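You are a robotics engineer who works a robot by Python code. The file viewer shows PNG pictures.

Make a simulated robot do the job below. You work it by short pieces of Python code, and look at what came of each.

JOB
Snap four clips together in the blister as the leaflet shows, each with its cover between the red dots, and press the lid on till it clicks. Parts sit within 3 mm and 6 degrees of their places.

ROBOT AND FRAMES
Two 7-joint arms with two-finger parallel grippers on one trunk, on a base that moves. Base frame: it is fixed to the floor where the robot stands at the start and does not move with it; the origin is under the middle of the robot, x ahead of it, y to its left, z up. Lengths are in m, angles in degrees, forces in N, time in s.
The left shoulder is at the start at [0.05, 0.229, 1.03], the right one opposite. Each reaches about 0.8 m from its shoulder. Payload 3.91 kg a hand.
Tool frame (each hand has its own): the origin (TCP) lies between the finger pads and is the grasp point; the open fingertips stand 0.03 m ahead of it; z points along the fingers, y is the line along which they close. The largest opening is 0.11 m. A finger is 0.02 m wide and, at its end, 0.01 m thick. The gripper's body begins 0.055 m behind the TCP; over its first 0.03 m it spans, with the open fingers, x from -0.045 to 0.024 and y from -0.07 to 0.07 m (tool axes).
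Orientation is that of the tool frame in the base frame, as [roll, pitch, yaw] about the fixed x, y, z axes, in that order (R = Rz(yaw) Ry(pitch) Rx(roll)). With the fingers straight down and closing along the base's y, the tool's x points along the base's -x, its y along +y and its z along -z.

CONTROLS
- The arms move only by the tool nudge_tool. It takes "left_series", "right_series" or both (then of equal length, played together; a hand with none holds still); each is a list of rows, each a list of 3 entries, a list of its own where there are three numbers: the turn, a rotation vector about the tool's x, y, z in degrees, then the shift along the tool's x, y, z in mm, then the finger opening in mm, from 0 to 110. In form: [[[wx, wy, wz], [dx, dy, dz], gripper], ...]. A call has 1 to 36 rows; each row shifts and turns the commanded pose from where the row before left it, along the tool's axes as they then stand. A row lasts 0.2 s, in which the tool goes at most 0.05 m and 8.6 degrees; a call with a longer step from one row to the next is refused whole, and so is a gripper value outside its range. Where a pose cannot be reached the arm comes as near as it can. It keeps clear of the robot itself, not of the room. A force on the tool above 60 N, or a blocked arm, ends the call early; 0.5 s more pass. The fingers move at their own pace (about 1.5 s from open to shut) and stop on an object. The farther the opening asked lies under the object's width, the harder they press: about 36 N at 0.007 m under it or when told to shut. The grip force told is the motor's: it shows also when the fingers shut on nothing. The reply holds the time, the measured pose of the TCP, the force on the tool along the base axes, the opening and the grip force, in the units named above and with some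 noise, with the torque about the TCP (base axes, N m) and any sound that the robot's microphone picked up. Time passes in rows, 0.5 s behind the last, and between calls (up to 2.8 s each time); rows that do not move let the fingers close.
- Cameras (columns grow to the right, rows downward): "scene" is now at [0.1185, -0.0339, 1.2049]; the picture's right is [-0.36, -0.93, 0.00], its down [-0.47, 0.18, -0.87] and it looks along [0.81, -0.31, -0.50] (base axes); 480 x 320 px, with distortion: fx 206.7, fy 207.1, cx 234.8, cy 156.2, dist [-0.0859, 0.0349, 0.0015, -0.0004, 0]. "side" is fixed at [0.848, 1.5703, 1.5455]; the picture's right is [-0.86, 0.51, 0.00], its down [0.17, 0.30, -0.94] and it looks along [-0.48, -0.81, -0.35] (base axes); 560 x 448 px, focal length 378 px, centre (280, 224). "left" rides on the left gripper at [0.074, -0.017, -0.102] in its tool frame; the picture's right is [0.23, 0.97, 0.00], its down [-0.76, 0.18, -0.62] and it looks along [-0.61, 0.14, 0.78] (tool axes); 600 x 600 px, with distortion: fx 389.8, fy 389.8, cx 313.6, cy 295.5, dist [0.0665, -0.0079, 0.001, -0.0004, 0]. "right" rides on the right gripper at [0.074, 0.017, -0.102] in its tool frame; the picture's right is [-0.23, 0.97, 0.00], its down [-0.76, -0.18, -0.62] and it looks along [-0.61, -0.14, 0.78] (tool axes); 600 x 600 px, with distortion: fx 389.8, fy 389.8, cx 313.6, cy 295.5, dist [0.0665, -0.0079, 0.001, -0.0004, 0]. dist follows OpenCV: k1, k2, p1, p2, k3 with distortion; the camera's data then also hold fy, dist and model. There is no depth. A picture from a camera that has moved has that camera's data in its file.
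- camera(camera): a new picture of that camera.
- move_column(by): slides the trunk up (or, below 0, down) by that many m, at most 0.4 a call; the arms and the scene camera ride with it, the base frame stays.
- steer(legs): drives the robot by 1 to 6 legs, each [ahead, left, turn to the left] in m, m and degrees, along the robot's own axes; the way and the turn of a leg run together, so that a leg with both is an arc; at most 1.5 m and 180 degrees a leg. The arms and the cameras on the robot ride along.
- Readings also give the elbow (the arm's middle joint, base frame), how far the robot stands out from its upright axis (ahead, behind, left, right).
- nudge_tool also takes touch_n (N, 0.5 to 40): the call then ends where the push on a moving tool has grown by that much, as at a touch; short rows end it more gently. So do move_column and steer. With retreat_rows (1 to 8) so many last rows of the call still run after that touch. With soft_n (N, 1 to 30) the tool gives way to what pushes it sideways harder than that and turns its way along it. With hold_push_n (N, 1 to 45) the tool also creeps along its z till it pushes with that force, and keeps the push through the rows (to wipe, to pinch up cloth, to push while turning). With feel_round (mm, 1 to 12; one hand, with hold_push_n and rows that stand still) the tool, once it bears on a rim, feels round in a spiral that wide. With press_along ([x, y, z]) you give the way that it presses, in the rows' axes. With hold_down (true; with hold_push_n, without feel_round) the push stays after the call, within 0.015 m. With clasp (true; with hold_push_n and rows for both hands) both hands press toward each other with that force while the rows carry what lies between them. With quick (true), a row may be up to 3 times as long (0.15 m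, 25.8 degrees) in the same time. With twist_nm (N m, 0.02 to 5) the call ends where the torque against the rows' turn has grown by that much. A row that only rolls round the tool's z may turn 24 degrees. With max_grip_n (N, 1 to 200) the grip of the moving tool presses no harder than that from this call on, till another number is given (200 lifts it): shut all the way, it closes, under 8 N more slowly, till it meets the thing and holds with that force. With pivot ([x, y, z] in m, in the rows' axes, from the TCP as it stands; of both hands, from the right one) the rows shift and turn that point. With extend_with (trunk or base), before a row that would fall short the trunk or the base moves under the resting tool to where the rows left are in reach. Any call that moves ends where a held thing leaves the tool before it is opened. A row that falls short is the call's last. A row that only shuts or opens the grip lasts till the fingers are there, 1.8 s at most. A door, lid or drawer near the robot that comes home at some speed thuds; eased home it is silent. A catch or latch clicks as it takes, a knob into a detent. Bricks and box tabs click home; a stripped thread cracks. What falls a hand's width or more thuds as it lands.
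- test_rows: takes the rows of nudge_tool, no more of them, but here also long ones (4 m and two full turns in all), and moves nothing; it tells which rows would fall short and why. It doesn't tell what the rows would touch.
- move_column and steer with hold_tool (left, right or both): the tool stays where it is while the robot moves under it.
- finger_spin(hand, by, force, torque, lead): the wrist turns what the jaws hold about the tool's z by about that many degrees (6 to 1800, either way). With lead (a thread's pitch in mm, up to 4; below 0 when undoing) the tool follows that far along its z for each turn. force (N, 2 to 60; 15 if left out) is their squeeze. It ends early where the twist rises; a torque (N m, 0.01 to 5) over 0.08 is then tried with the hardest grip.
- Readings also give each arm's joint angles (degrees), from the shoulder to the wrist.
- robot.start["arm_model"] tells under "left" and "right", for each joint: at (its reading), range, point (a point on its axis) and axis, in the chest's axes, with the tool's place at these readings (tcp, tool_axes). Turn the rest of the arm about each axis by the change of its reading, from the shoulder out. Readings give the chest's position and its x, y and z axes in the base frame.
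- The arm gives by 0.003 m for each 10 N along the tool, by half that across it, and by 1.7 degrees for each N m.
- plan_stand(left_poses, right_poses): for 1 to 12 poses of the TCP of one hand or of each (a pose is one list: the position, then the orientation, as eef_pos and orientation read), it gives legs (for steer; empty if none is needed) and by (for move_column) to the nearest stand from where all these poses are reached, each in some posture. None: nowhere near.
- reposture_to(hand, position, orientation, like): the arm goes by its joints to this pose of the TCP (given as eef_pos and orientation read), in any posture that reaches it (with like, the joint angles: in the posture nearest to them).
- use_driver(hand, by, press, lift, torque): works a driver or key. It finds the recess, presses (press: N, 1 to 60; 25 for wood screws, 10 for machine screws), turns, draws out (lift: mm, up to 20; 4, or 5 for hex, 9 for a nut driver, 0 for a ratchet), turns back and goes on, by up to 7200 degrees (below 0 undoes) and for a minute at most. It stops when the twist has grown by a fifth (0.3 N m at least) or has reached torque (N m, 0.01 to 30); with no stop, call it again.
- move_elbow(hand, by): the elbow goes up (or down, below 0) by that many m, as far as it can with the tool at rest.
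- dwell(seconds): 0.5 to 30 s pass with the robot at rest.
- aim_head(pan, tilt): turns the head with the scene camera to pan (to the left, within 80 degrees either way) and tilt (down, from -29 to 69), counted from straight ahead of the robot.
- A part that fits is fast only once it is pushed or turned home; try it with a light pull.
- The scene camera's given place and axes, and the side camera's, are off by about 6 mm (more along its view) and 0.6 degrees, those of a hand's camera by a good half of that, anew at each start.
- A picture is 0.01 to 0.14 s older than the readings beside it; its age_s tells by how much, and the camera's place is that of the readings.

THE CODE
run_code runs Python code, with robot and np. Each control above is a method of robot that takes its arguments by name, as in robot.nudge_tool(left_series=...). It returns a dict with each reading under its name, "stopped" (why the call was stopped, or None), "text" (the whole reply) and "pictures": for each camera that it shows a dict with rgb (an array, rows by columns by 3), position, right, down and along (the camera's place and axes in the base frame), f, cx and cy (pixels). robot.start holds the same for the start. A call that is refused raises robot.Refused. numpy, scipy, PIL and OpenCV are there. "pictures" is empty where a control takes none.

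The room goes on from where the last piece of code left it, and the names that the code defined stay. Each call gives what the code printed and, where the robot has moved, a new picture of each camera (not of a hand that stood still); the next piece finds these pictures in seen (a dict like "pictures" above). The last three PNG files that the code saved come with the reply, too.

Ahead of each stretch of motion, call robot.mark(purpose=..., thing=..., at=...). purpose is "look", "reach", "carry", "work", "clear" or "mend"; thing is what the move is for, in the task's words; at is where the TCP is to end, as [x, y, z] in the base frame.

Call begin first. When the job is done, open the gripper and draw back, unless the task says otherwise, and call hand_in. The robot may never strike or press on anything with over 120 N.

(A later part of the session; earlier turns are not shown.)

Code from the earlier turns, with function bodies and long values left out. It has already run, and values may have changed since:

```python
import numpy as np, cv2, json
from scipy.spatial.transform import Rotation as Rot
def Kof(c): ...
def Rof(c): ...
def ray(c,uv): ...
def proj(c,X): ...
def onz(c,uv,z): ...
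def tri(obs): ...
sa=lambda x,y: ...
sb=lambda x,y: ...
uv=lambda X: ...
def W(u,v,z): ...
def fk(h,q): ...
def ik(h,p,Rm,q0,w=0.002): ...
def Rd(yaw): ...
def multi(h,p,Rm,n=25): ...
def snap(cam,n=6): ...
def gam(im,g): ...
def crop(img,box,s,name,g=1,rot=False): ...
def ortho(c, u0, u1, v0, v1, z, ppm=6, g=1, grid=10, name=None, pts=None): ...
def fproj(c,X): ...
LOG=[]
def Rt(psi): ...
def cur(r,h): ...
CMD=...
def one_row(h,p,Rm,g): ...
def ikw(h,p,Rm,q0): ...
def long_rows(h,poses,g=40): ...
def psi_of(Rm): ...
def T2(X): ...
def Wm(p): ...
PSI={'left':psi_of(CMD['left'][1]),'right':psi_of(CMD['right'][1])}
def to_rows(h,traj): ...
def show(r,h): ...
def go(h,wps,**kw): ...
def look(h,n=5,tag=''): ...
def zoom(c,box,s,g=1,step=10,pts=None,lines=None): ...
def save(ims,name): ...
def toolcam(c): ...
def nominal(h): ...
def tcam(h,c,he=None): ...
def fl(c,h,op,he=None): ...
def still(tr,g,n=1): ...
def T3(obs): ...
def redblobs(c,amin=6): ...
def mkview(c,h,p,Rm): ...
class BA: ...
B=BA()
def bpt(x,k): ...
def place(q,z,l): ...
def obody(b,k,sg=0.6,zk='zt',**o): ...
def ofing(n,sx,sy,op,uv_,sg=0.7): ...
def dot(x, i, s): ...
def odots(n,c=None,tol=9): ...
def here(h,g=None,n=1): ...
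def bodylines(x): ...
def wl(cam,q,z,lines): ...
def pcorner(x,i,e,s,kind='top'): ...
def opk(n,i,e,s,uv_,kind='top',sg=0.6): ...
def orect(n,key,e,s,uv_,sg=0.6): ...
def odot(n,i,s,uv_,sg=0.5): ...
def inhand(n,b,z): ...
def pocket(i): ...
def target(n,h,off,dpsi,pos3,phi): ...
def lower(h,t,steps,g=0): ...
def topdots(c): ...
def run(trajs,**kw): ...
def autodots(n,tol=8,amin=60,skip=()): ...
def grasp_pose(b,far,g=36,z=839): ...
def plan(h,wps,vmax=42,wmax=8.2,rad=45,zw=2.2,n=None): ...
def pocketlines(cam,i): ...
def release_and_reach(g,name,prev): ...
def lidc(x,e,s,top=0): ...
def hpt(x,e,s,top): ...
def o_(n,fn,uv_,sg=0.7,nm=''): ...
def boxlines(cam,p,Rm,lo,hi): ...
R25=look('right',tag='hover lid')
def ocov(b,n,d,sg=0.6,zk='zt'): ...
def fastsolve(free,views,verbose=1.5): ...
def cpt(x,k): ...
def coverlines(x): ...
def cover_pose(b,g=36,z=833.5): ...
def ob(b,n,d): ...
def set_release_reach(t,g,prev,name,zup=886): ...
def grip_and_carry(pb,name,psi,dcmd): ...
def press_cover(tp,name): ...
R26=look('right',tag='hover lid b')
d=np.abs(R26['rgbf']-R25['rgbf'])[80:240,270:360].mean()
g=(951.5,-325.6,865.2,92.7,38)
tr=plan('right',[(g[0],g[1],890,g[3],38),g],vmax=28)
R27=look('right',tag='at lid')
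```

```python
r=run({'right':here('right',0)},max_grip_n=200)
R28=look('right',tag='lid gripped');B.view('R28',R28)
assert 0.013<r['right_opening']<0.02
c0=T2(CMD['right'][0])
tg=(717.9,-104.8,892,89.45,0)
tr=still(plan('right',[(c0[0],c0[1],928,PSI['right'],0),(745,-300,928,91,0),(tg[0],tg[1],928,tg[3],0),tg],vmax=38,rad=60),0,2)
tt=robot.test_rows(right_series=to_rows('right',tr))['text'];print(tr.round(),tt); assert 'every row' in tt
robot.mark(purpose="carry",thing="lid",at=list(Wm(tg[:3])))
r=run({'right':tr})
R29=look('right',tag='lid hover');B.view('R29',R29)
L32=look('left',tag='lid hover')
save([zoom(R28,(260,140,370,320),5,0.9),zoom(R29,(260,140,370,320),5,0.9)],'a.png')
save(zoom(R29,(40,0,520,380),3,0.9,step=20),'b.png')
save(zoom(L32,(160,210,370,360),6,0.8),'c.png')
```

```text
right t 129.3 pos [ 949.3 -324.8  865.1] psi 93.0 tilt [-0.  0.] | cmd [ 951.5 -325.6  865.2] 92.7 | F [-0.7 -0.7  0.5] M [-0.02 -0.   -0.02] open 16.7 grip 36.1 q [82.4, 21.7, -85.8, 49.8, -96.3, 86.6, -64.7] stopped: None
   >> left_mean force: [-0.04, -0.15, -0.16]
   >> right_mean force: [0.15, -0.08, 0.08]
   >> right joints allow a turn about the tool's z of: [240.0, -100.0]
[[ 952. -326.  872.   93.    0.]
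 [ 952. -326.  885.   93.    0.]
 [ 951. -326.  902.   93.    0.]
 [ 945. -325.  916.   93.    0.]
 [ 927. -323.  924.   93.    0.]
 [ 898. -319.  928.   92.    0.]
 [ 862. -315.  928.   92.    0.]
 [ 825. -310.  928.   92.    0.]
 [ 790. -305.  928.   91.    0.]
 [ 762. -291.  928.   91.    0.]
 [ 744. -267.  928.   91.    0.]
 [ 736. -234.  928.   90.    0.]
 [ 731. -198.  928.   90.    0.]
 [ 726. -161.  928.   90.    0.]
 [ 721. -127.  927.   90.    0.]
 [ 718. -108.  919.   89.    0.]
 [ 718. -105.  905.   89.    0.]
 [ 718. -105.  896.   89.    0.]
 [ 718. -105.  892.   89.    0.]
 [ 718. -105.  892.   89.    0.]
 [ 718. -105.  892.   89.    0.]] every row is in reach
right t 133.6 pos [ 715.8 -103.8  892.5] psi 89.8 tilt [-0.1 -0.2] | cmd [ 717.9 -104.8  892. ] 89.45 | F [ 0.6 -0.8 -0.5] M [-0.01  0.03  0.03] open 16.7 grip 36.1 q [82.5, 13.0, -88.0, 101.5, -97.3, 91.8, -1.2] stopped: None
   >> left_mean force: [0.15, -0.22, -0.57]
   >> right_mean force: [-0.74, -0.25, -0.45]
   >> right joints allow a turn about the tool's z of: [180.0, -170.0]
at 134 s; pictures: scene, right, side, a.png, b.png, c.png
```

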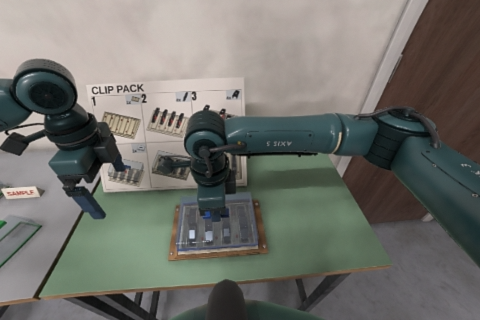

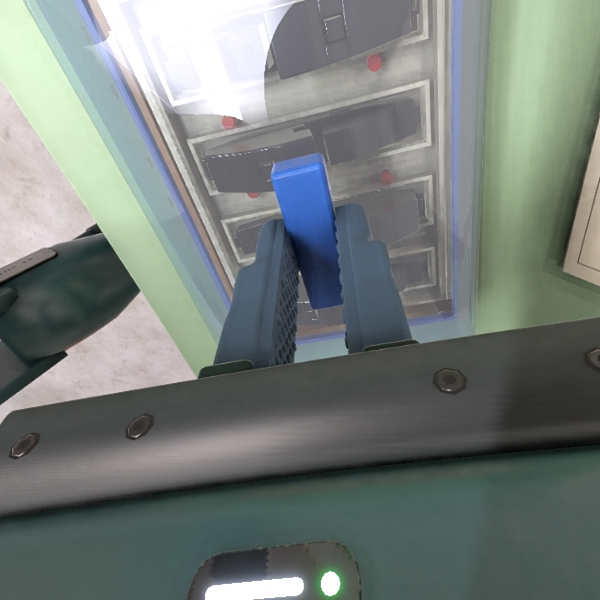

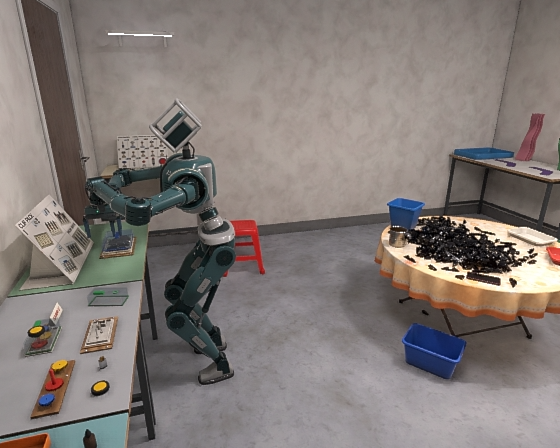

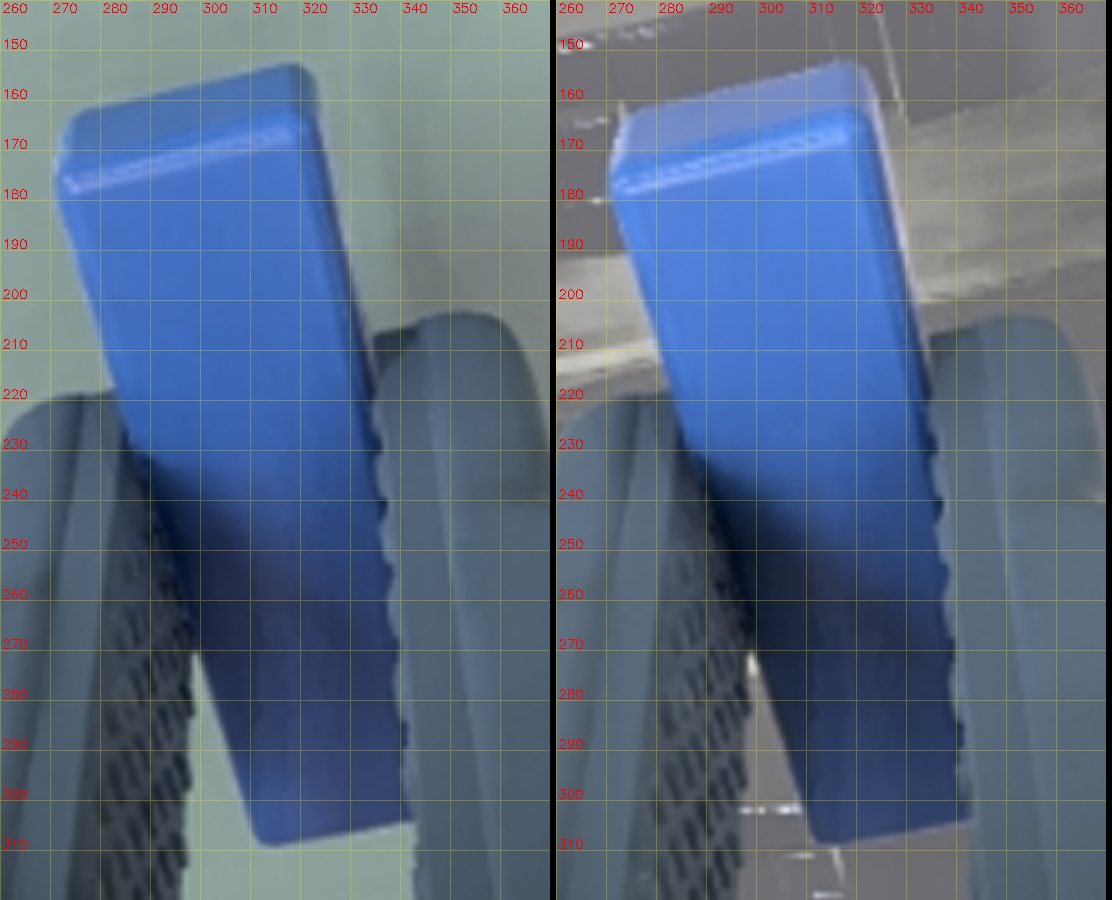

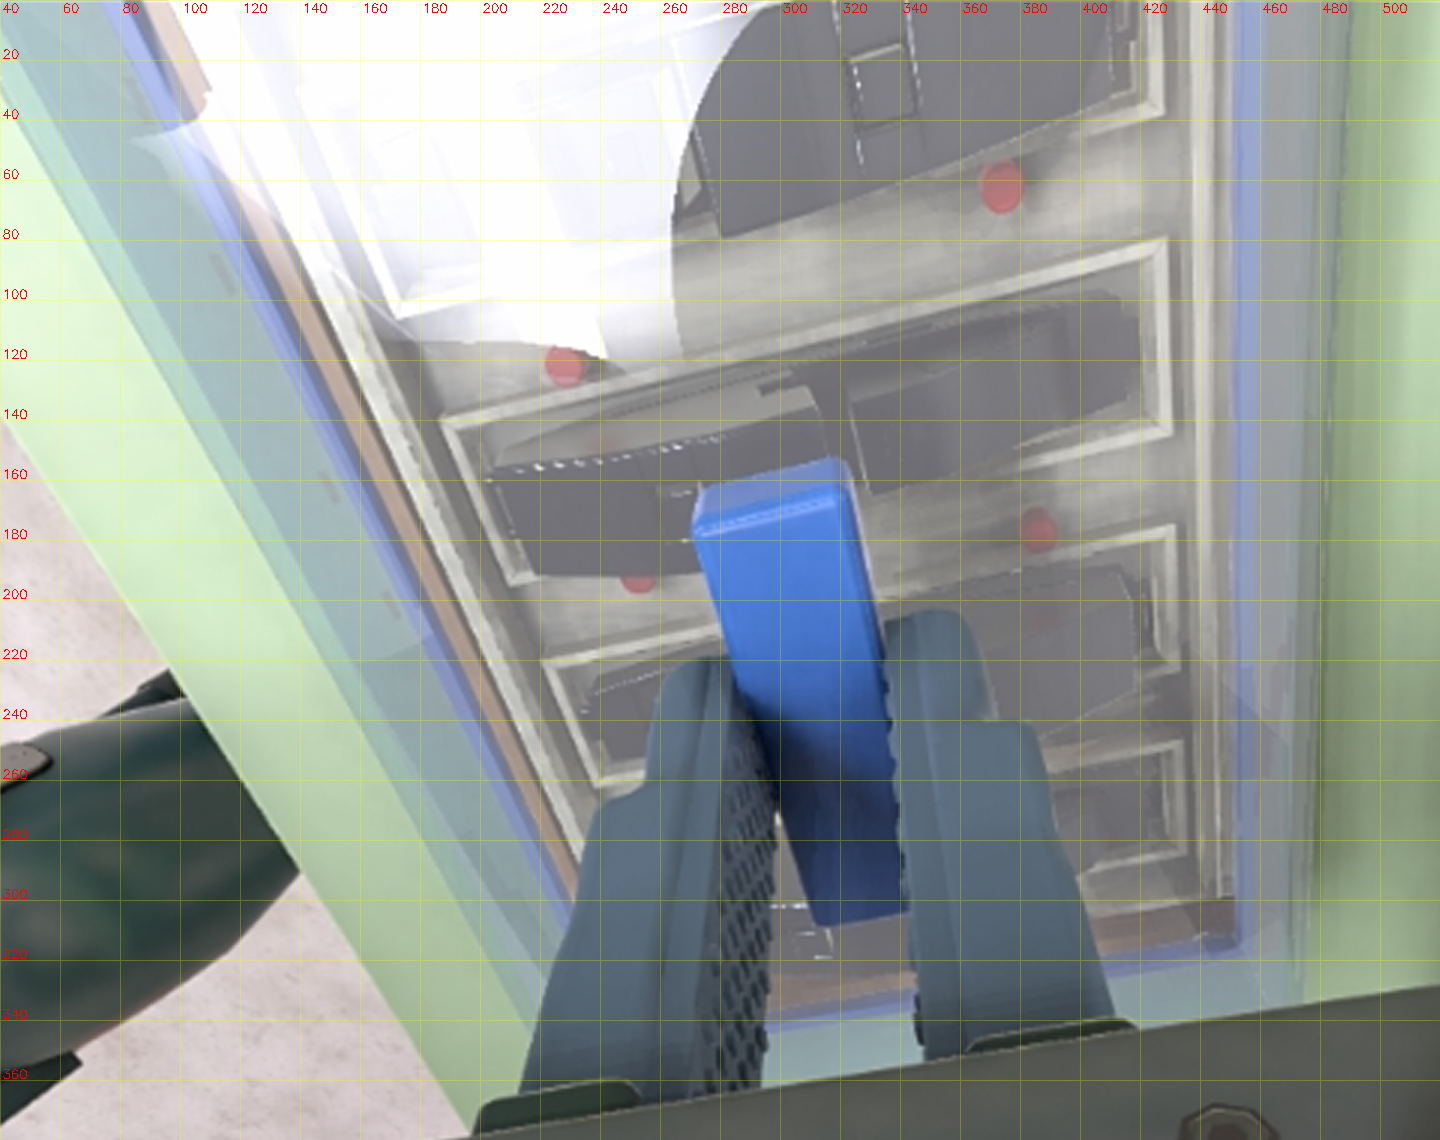

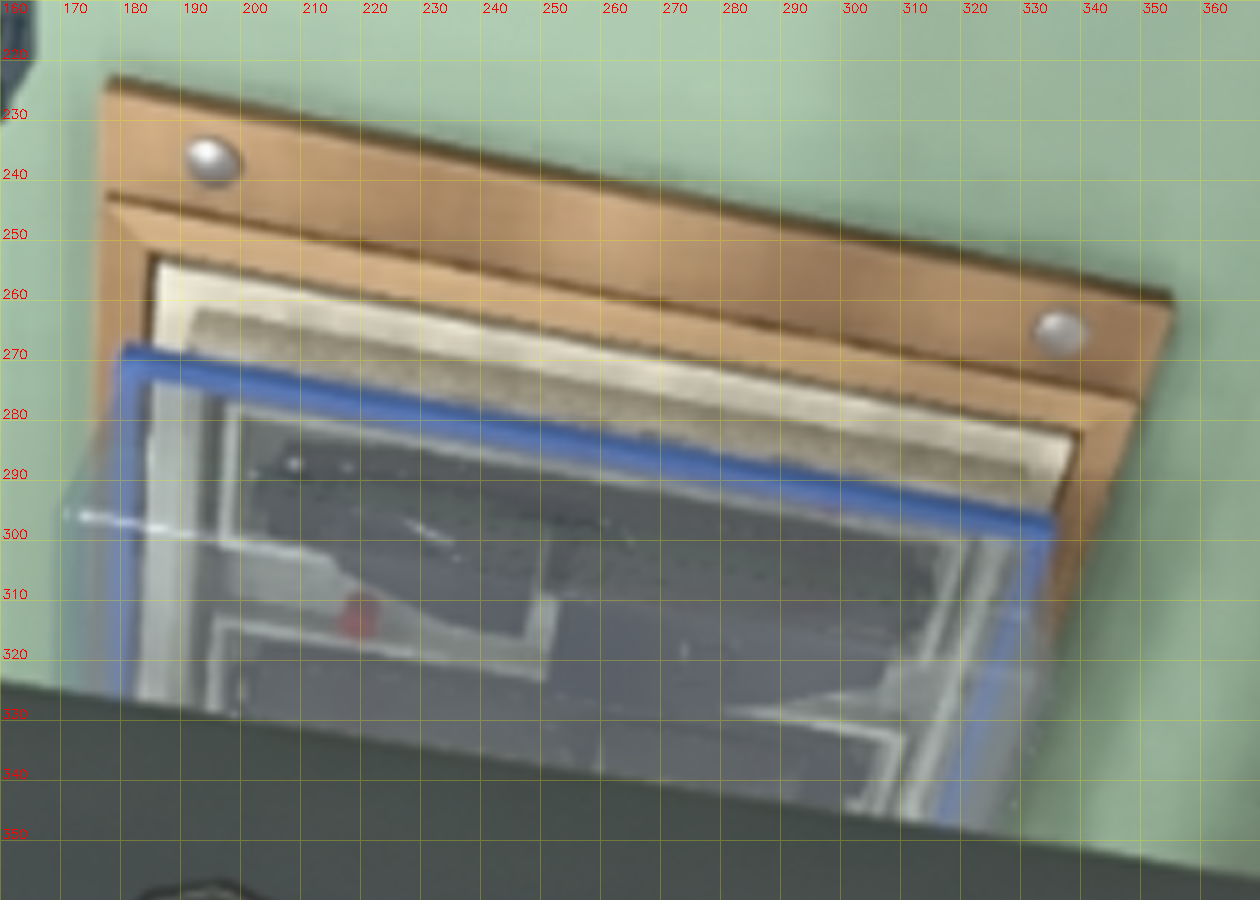

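```python
B.view('R27',R27);B.view('L32',L32)
for e,s,tp,p in[(-1,1,1,(273.3,176)),(1,1,1,(326,164)),(-1,-1,1,(313.3,309.3)),(1,-1,1,(354.3,302)),(-1,1,0,(276.5,162.5)),(1,1,0,(325.5,151.3))]:
    o_('R27',lambda x,e=e,s=s,tp=tp:hpt(x,e,s,tp),p,nm='handle')
def hp2(x,k,zk,e,s,top): return place(x[k],x[zk][0],(e*x['hand'][0],s*x['hand'][1],x['hand'][2+top]))
B.add('lidg',B.x['lid'].copy());B.add('lidh',[717,-104,-0.3]);B.add('zlh',[826.5])
HG=[(-1,1,1,(270.7,176.5)),(1,1,1,(323.5,164.5)),(-1,-1,1,(311.3,309.7)),(-1,1,0,(274,162.5)),(1,1,0,(323,151.5))]
for e,s,tp,p in HG:
    o_('R28',lambda x,e=e,s=s,tp=tp:hp2(x,'lidg','zt',e,s,tp),p,nm='handle')
for a in [(0,1,-1,(428.3,38)),(0,-1,-1,(172,106.5)),(1,1,1,(429,79)),(1,1,-1,(431,145)),(1,-1,1,(186.7,139.5)),(1,-1,-1,(210,195.5)),(2,1,1,(431.5,174)),(2,-1,1,(220.3,220)),(2,-1,-1,(238.5,263)),(2,1,-1,(433.5,223)),(3,1,1,(434,246)),(3,1,-1,(435.5,284))]: opk('R29',*a)
for a in [(0,-1,(373.7,63)),(1,1,(228.3,122.5)),(2,1,(386.7,178))]: odot('R29',*a)
orect('L32','scr',-1,1,(195.7,237));orect('L32','scr',1,1,(336.7,265.5));odot('L32',1,1,(219.7,313.5))
for a in [(0,-1,1,(197.5,276.7)),(0,-1,-1,(196.3,301)),(1,-1,1,(195.5,312.7)),(1,1,1,(310.5,332))]: opk('L32',*a)
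fastsolve(['lid','lidd','hand','lidg','vR26','vR27','vR28','vR29','vL32'],['R2','R20','R15','L2','R26','R27','R28','R29','L32'])
B.pr_('lid','lidg','lidd','hand','bl')
offl,dpl=inhand('R28','lidg',B.x['zt'][0]);print(offl,dpl)
p,Rm=B.tool('R29');print('tcp',T2(p),psi_of(Rm),'lid centre',T2(p+Rm@offl/1000),psi_of(Rm)+dpl,'tilt',np.degrees(Rot.from_matrix(Rt(psi_of(Rm)).T@Rm).as_rotvec()),np.degrees(Rot.from_matrix(Rt(psi_of(B.tool('R28')[1])).T@B.tool('R28')[1]).as_rotvec()))
zl=T2(p+Rm@offl/1000)[2]
cs=onz(B.cam('L32'),[(180.7,267),(336,295.7)],zl/1000);cs=np.array([T2(c) for c in cs]);print(cs,cs.mean(0),np.degrees(np.arctan2(cs[1,1]-cs[0,1],cs[1,0]-cs[0,0])))
t=target('R29','right',offl,dpl,(B.x['bl'][0],B.x['bl'][1],810),B.x['bl'][2]);print(t)
```

```text
R2 rms 0.51 []
L2 rms 0.54 [('c1F+', (-2.0, 0.7))]
R15 rms 0.5 []
R20 rms 0.38 []
R26 rms 0.6 []
R27 rms 0.31 []
R28 rms 0.25 []
R29 rms 0.31 []
L32 rms 0.35 []
lid [ 950.76 -324.96    2.79] +- [0.29 0.16 0.09]
lidg [ 949.95 -325.12    2.58] +- [0.51 0.65 0.3 ]
lidd [62.18 88.17  3.44] +- [0.32 0.15 0.57]
hand [ 8.57 28.92 33.12 45.01] +- [0.07 0.14 0.61 0.49]
bl [ 7.1802e+02 -1.0476e+02 -5.4000e-01] +- [0.]
[ 0.33747775  0.18396618 65.48887163] -90.42531906413745
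tcp [ 716.32110394 -103.70020011  892.24045873] 89.69046918488417 lid centre [ 716.68782274 -103.5299958   826.7517071 ] -0.7348498792532894 tilt [-0.15908066 -0.14461612 -0.00020076] [ 2.92759248e-02 -2.59628167e-02  6.63299728e-06]
[[655.67605948 -15.12911093 826.7517071 ]
 [779.30248795 -15.88475661 826.7517071 ]] [717.48927371 -15.50693377 826.7517071 ] -0.35020642248537454
[ 719.23564403 -106.0306704   875.2482929    89.64205473]
at 134 s; pictures: none, as the robot has not moved
```

```python
t1=np.array([718.9,-105.8,883.3,89.5])
tr=np.array([[718.6,-105.5,889,89.5,0],[t1[0],t1[1],885.5,89.5,0],[t1[0],t1[1],t1[2],89.5,0],[t1[0],t1[1],t1[2],89.5,0]])
robot.mark(purpose="carry",thing="lid",at=list(Wm(t1[:3])))
r=run({'right':tr},touch_n=4)
R30=look('right',tag='lid low');B.view('R30',R30)
L33=look('left',tag='lid low')
save([zoom(R30,(150,20,280,290),4,0.9),zoom(R30,(350,20,490,340),3.5,0.9)],'b.png')
save(zoom(L33,(160,210,370,360),6,0.8),'c.png')
```

```text
right t 134.6 pos [ 718.2 -105.1  884.1] psi 89.8 tilt [-0.  -0.2] | cmd [ 718.9 -105.8  883.3] 89.5 | F [-0.2  0.4  0.6] M [-0.01 -0.01 -0.01] open 16.7 grip 35.8 q [81.7, 13.2, -88.7, 101.0, -98.2, 91.0, -1.8] stopped: None
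   >> right joints allow a turn about the tool's z of: [180.0, -170.0]
at 135 s; pictures: scene, right, side, b.png, c.png
```

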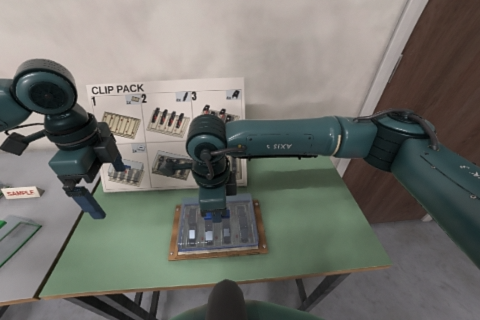

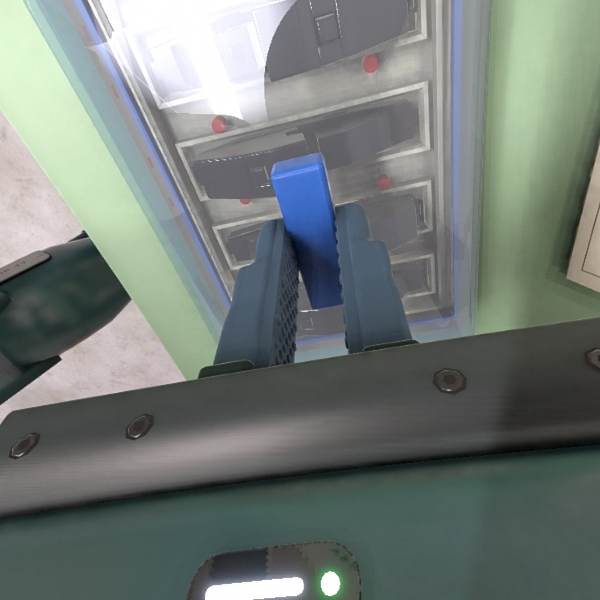

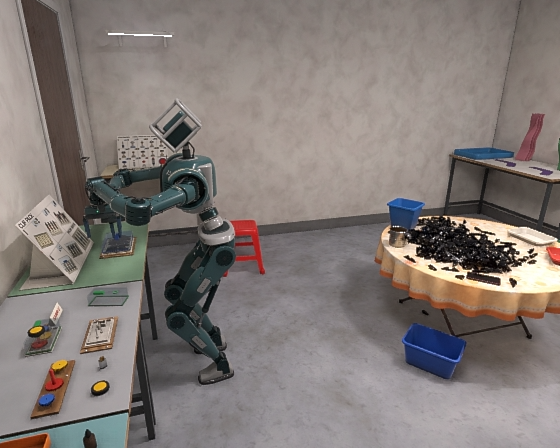

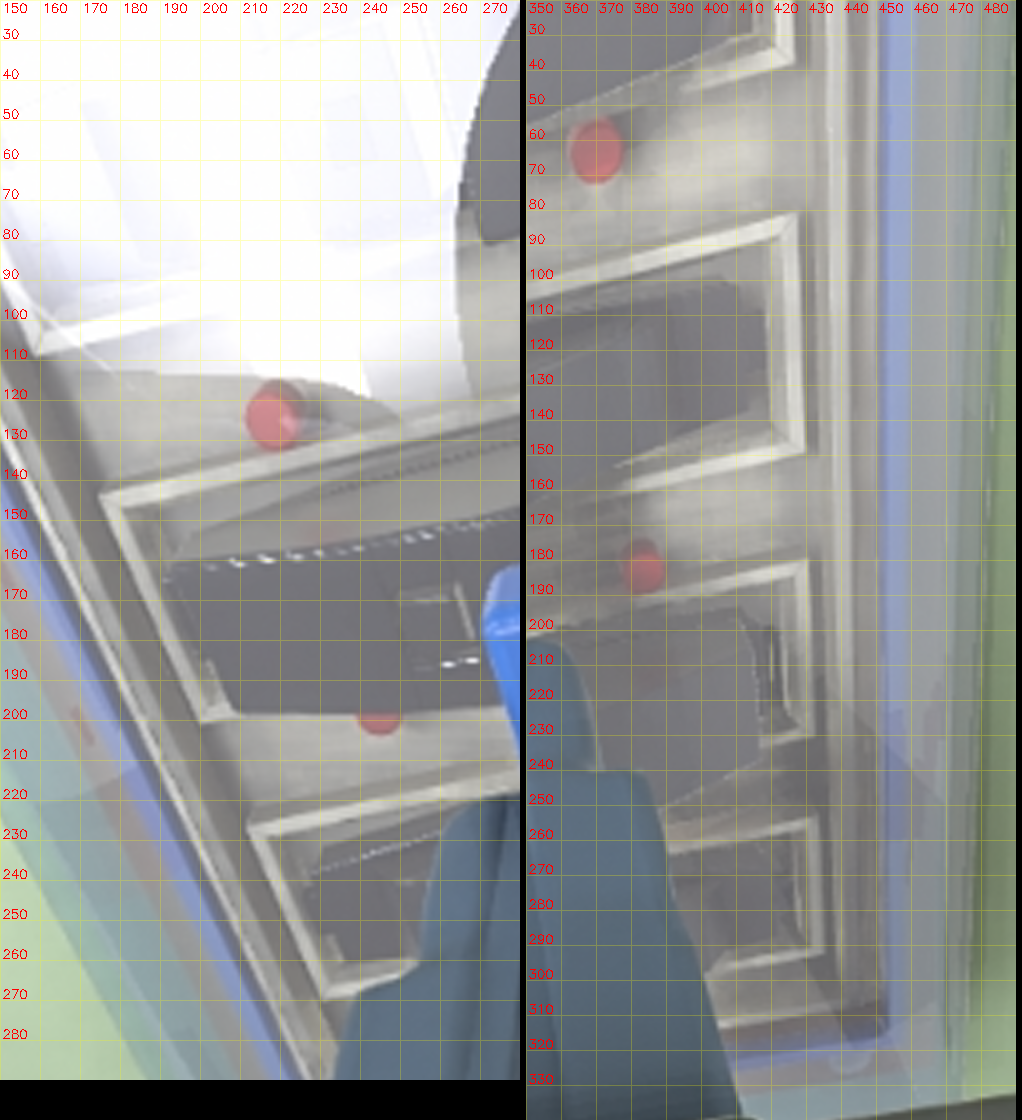

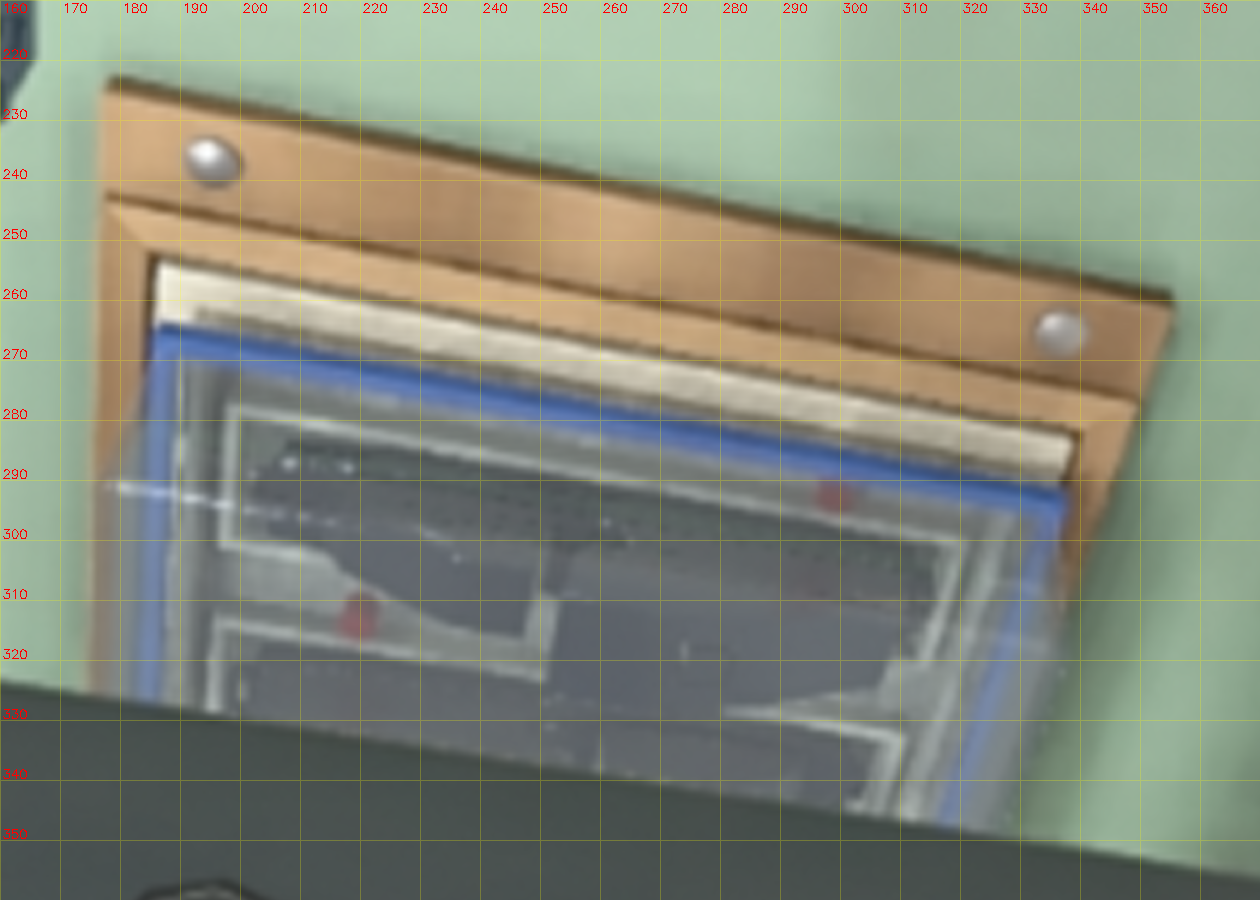

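```python
for a in [(0,1,-1,(426.7,38)),(0,-1,-1,(159,109.3)),(1,1,1,(427.3,80.3)),(1,1,-1,(429.7,149.3)),(1,-1,1,(174.7,143.5)),(1,-1,-1,(200,201.5)),(2,1,1,(430.3,179.3)),(2,-1,1,(211.5,226.3)),(2,-1,-1,(231,270.3)),(2,1,-1,(432.3,230.3)),(3,1,1,(433,253)),(3,1,-1,(435,292.3))]: opk('R30',*a)
for a in [(0,-1,(370,63.3)),(1,1,(218,125)),(2,1,(383.7,183.3))]: odot('R30',*a)
fastsolve(['vR30'],['R30'])
p,Rm=B.tool('R30');print('tcp',T2(p),psi_of(Rm),'lid centre',T2(p+Rm@offl/1000),psi_of(Rm)+dpl)
zl=T2(p+Rm@offl/1000)[2]
cs=onz(B.cam('L32'),[(186.3,263.5),(338.3,291.5)],zl/1000);cs=np.array([T2(c) for c in cs]);print(cs,cs.mean(0),np.degrees(np.arctan2(cs[1,1]-cs[0,1],cs[1,0]-cs[0,0])))
t=target('R30','right',offl,dpl,(B.x['bl'][0],B.x['bl'][1],810),B.x['bl'][2]);print(t)
print('flange corners',[T2(c).round(1) for c in onz(B.cam('L32'),[(186.3,253),(338.7,282.3)],0.810)])
```

```text
R30 rms 0.25 []
tcp [ 718.82905576 -105.26765094  883.70796009] 89.71234684153546 lid centre [ 719.10814094 -105.11186855  818.21874048] -0.7129722226019908
[[657.74785596 -17.13295347 818.21874048]
 [782.11445003 -17.52437012 818.21874048]] [719.931153   -17.32866179 818.21874048] -0.1803253355371087
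[ 717.81521718 -105.4483976   875.08125952   89.67017707]
flange corners [array([655.6, -12.9, 810. ]), array([781.9, -13.9, 810. ])]
at 135 s; pictures: none, as the robot has not moved
```

```python
tp=(718.1,-105.5,89.5)
tr=np.array([[tp[0],tp[1],z,tp[2],0] for z in (882.5,881.2,880,878.7,877.4,876,874.5,873,871.5,870,868.5,867,865.5,865.5)])
robot.mark(purpose="work",thing="lid",at=list(Wm((tp[0],tp[1],875))))
r=run({'right':tr},touch_n=28)
R31=look('right',tag='lid pressed');B.view('R31',R31)
L34=look('left',tag='lid pressed')
save([zoom(R31,(130,20,280,290),4,0.9),zoom(R31,(350,20,490,340),3.5,0.9),zoom(R31,(260,140,370,320),4,0.9)],'b.png')
save(zoom(L34,(160,210,370,360),6,0.8),'c.png')
```

```text
right t 137.6 pos [ 717.2 -104.5  876.5] psi 89.6 tilt [-0.4  0. ] | cmd [ 718.1 -105.5  865.5] 89.5 | F [ 1.1 -1.3 21.3] M [-0.19  0.14 -0.04] open 16.7 grip 35.7 q [80.9, 13.1, -89.4, 100.8, -99.2, 90.2, -1.7] stopped: None
   >> right joints allow a turn about the tool's z of: [180.0, -170.0]
   >> heard: snap
at 138 s; pictures: scene, right, side, b.png, c.png
```

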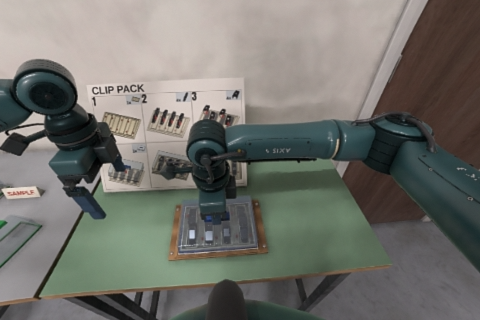

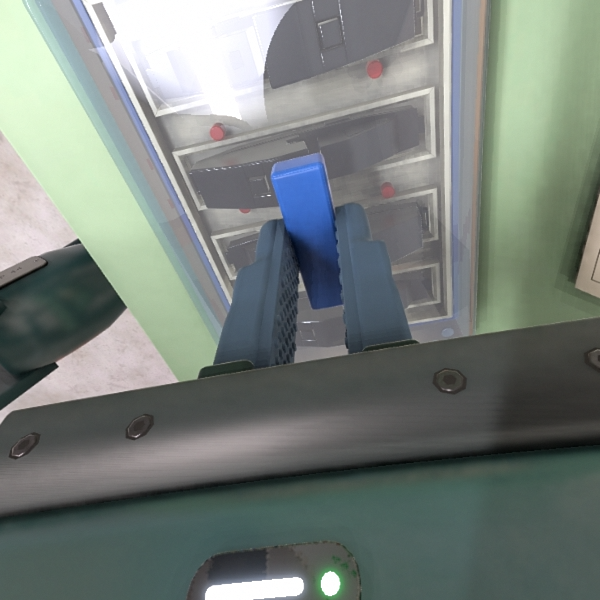

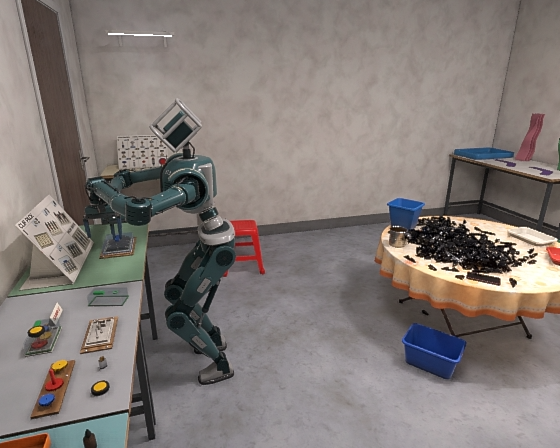

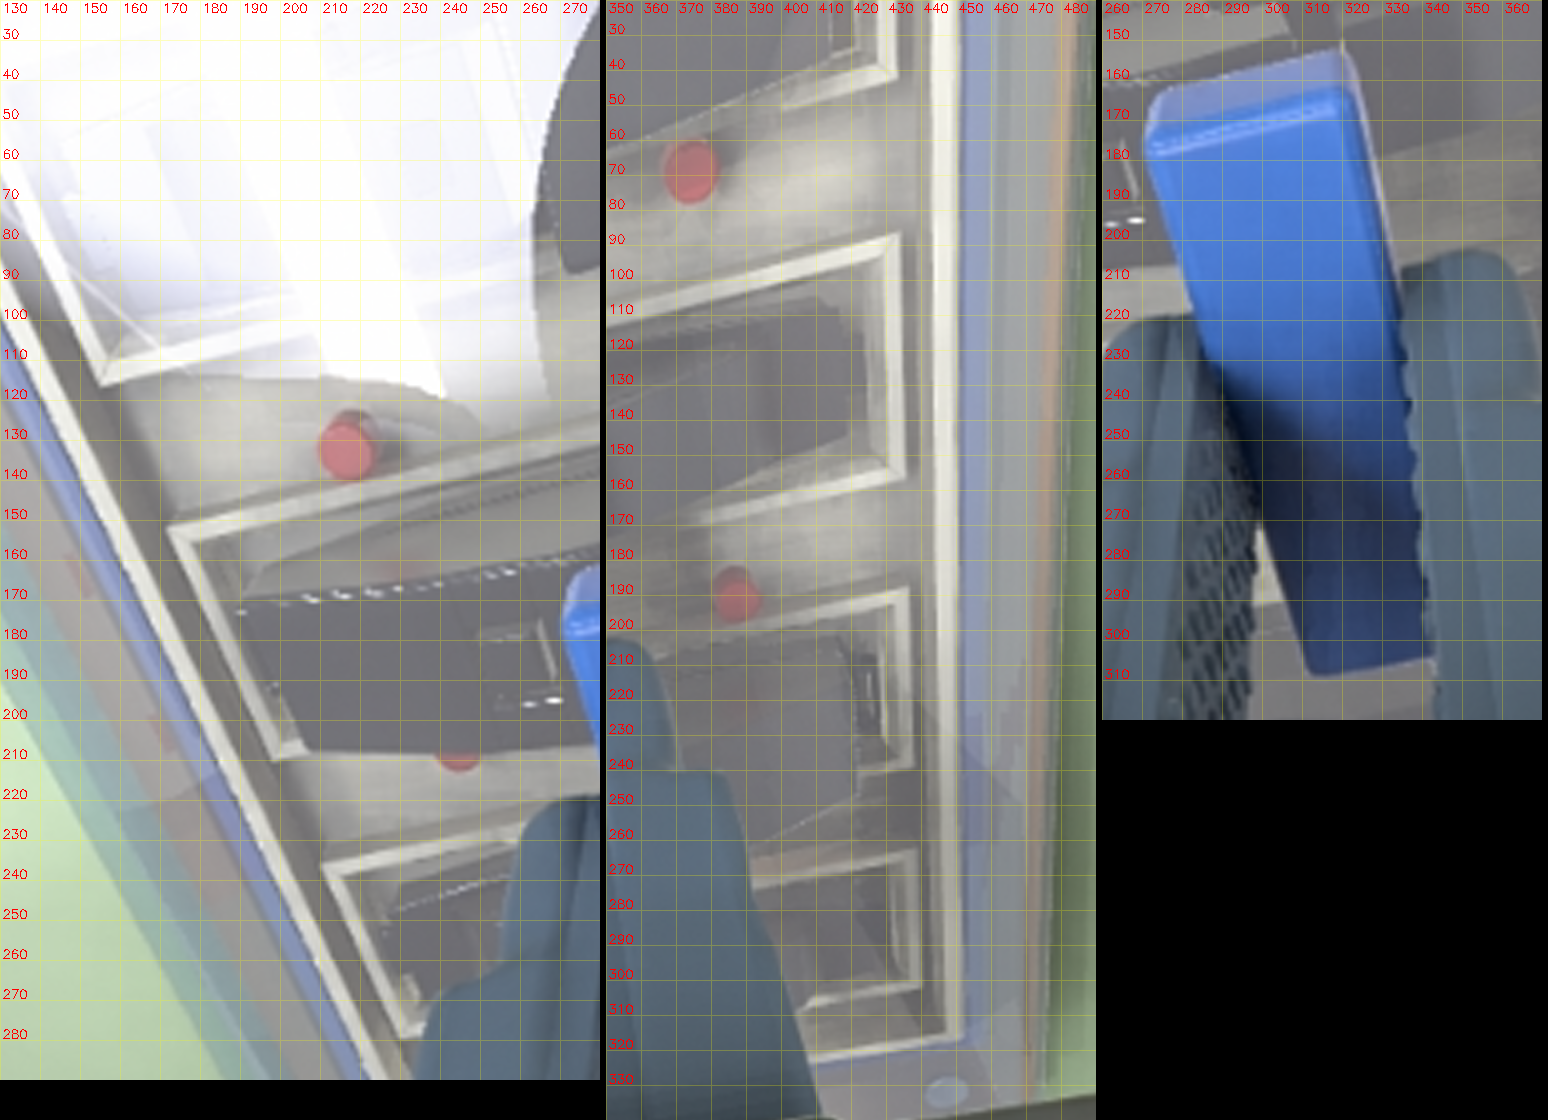

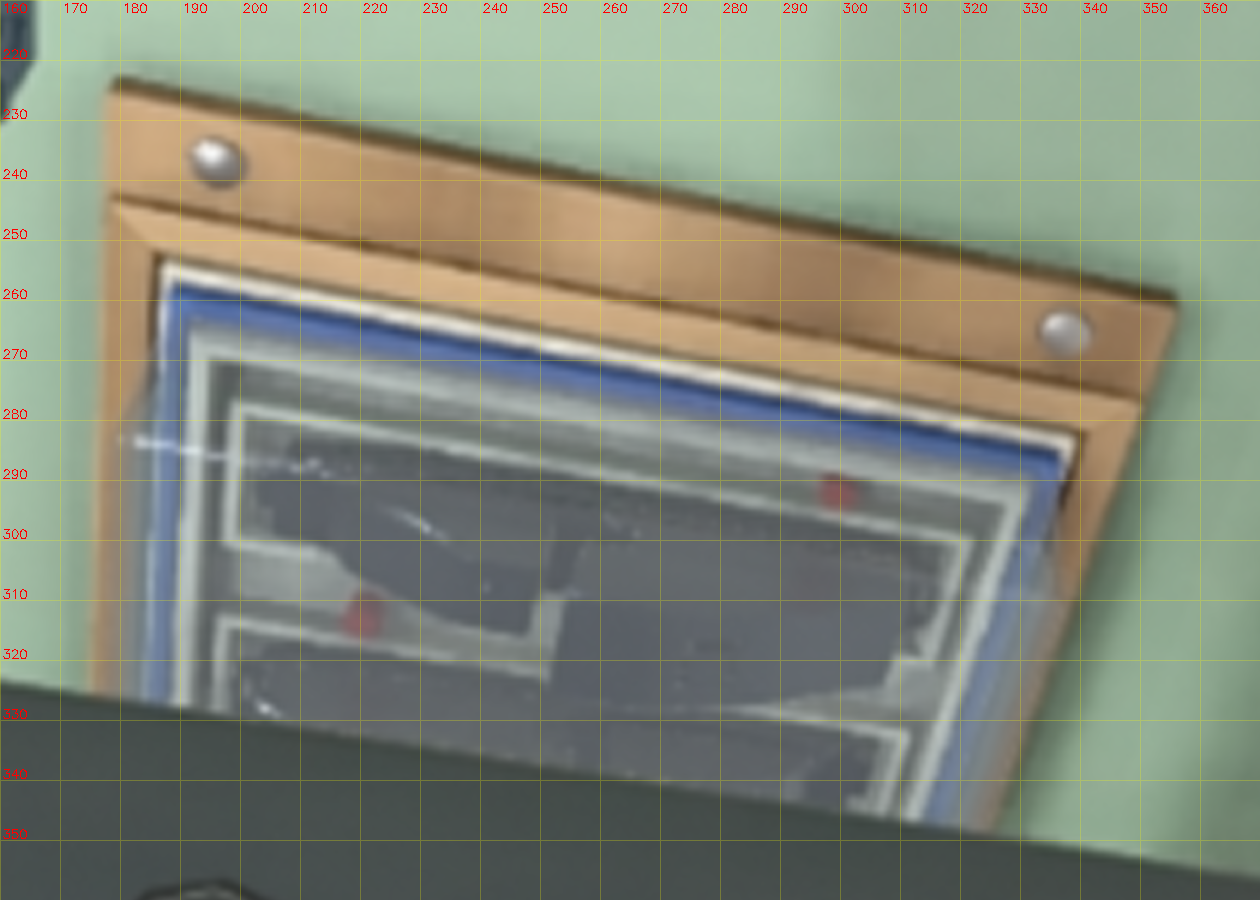

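```python
for a in [(0,1,-1,(433.3,42)),(0,-1,-1,(155.3,116.7)),(1,1,1,(434,86)),(1,1,-1,(435.7,156.7)),(1,-1,1,(171.3,151.5)),(1,-1,-1,(198.7,210.3)),(2,1,1,(436.3,187.3)),(2,-1,1,(210,236)),(2,-1,-1,(230.3,279.7)),(2,1,-1,(438,239.3)),(3,1,1,(439,262)),(3,1,-1,(440.3,302.3))]: opk('R31',*a)
for a in [(0,-1,(374.3,69.3)),(1,1,(216.5,133)),(2,1,(387.3,191))]: odot('R31',*a)
fastsolve(['vR31'],['R31'])
p,Rm=B.tool('R31');print('tcp',T2(p),'lid centre',T2(p+Rm@offl/1000),psi_of(Rm)+dpl,'blister',B.x['bl'])
robot.mark(purpose="work",thing="lid",at=list(Wm((tp[0],tp[1],878.5))))
r=run({'right':np.array([[tp[0],tp[1],z,tp[2],0] for z in (870,874,876.5,878.5,878.5,878.5)])})
R32=look('right',tag='lid pull');L35=look('left',tag='lid pull')
save([zoom(R31,(350,20,490,340),3.5,0.9),zoom(R32,(350,20,490,340),3.5,0.9)],'b.png')
save([zoom(L34,(170,230,250,320),8,0.8),zoom(L35,(170,230,250,320),8,0.8)],'c.png')
```

```text
R31 rms 0.28 []
tcp [ 717.83155037 -104.61905755  875.93940692] lid centre [ 718.44743027 -104.30170645  810.4530723 ] -0.8391206910682314 blister [ 7.18022894e+02 -1.04759438e+02 -5.42795152e-01]
right t 138.9 pos [ 717.  -104.4  879.3] psi 89.7 tilt [-0.1 -0.1] | cmd [ 718.1 -105.5  878.5] 89.5 | F [ 0.  -0.1 -1.1] M [-0.03 -0.02  0.  ] open 16.7 grip 35.8 q [81.3, 13.2, -89.1, 101.0, -98.6, 90.7, -1.6] stopped: None
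   >> left_mean force: [-0.07, -0.25, -0.01]
   >> right_mean force: [0.24, -0.37, -1.0]
   >> right joints allow a turn about the tool's z of: [180.0, -170.0]
at 139 s; pictures: scene, right, side, b.png, c.png
```

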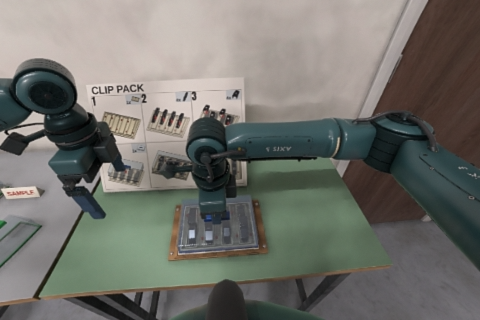

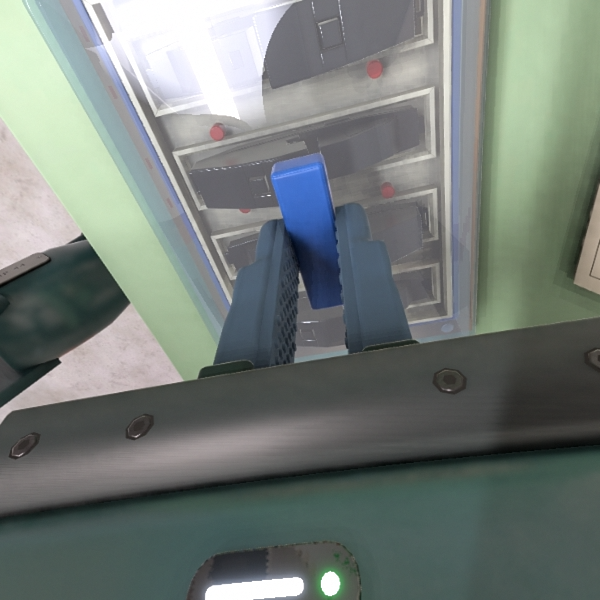

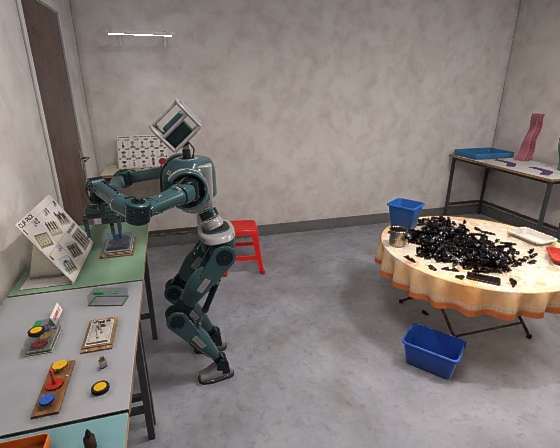

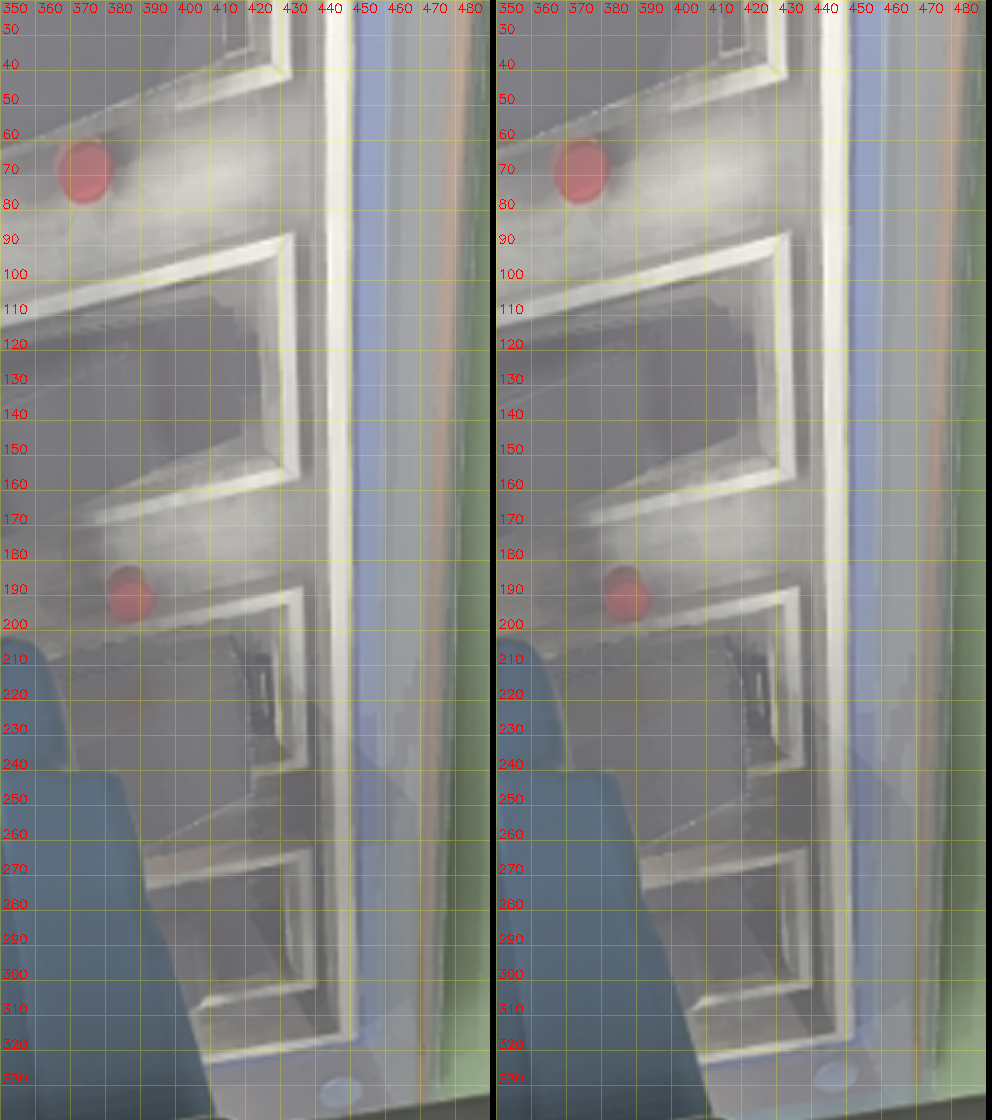

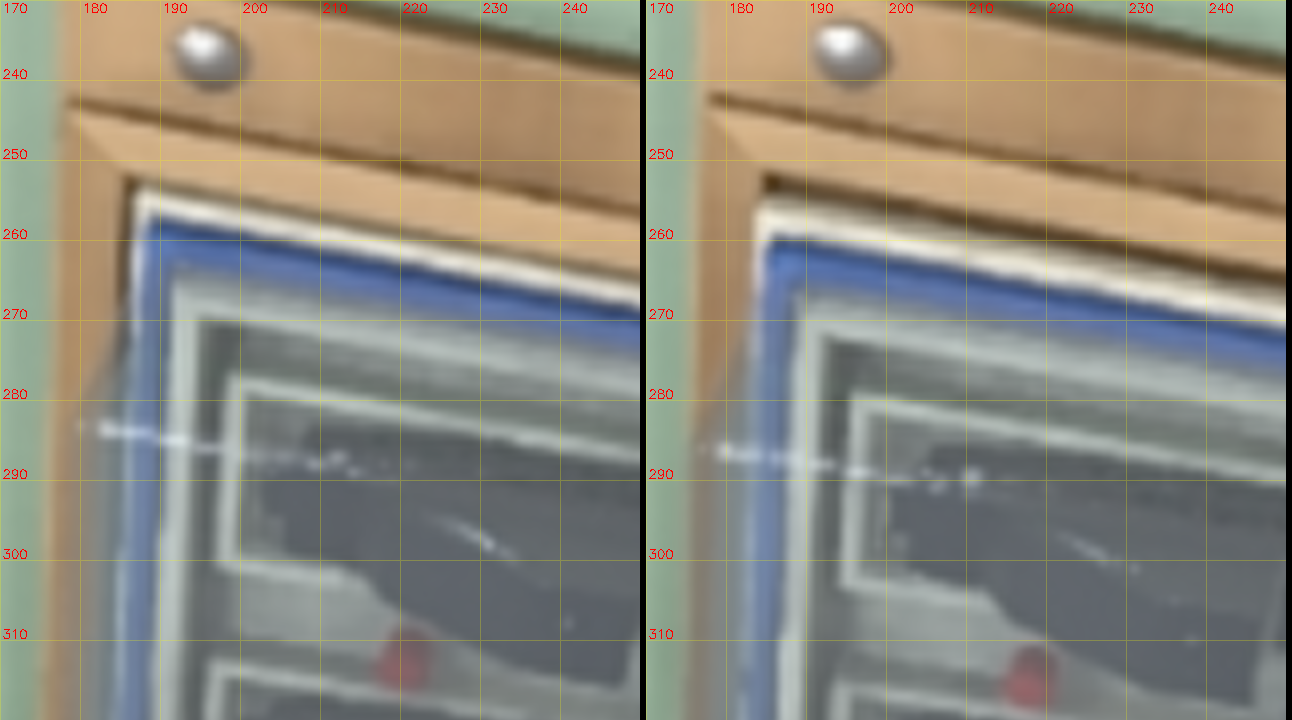

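```python
robot.mark(purpose="carry",thing="closed blister",at=list(Wm((718.4,-105.5,875))))
r=run({'right':np.array([[718.4,-105.5,z,89.5,0] for z in (876.8,875.3,874.3)])})
L36=look('left',tag='set back')
save([zoom(L34,(170,230,350,330),4,0.8),zoom(L36,(170,230,350,330),4,0.8)],'c.png')
assert r['right_force'][2]>0.3, r['right_force']
tg=(715,-200,975,89.5,60)
robot.mark(purpose="clear",thing="lid",at=list(Wm(tg[:3])))
run({'right':here('right',44)})
R33=look('right',tag='lid released')
tr=plan('right',[(718.4,-105.5,915,89.5,44),tg],rad=50)
tt=robot.test_rows(right_series=to_rows('right',tr))['text'];print(len(tr),tt); assert 'every row' in tt
r=run({'right':tr})
R34=look('right',tag='end');L37=look('left',tag='end');S7=snap('scene')
save(zoom(L37,(160,210,370,360),6,0.8),'a.png')
save(zoom(S7,(160,185,280,270),10,0.7,step=0),'b.png')
```

```text
right t 139.7 pos [ 717.4 -105.2  875.9] psi 89.7 tilt [-0.2 -0.1] | cmd [ 718.4 -105.5  874.3] 89.5 | F [ 0.2 -0.   0.5] M [ 0.02 -0.08 -0.02] open 16.7 grip 35.7 q [81.0, 13.1, -89.3, 100.9, -99.1, 90.3, -1.6] stopped: None
   >> right joints allow a turn about the tool's z of: [180.0, -170.0]
right t 140.4 pos [ 717.  -104.7  874.9] psi 89.6 tilt [-0.3 -0.1] | cmd [ 718.4 -105.5  874.3] 89.5 | F [-0.8  0.2  0.1] M [ 0.    0.02 -0.02] open 44.0 grip 0.0 q [81.0, 13.3, -89.5, 101.1, -99.2, 90.2, -1.6] stopped: None
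   >> left_mean force: [-0.3, -0.2, 0.03]
   >> right_mean force: [0.42, -0.21, 0.11]
   >> right joints allow a turn about the tool's z of: [180.0, -170.0]
9 every row is in reach
right t 142.6 pos [ 716.3 -200.9  975. ] psi 89.8 tilt [-0.2  0.1] | cmd [ 715. -200.  975.] 89.5 | F [0.1 0.1 0.6] M [-0.02  0.04  0.02] open 59.9 grip 0.1 q [89.3, 30.4, -79.6, 113.7, -86.8, 99.4, -5.9] stopped: None
   >> right joints allow a turn about the tool's z of: [180.0, -160.0]
at 143 s; pictures: scene, right, side, c.png, a.png, b.png
```

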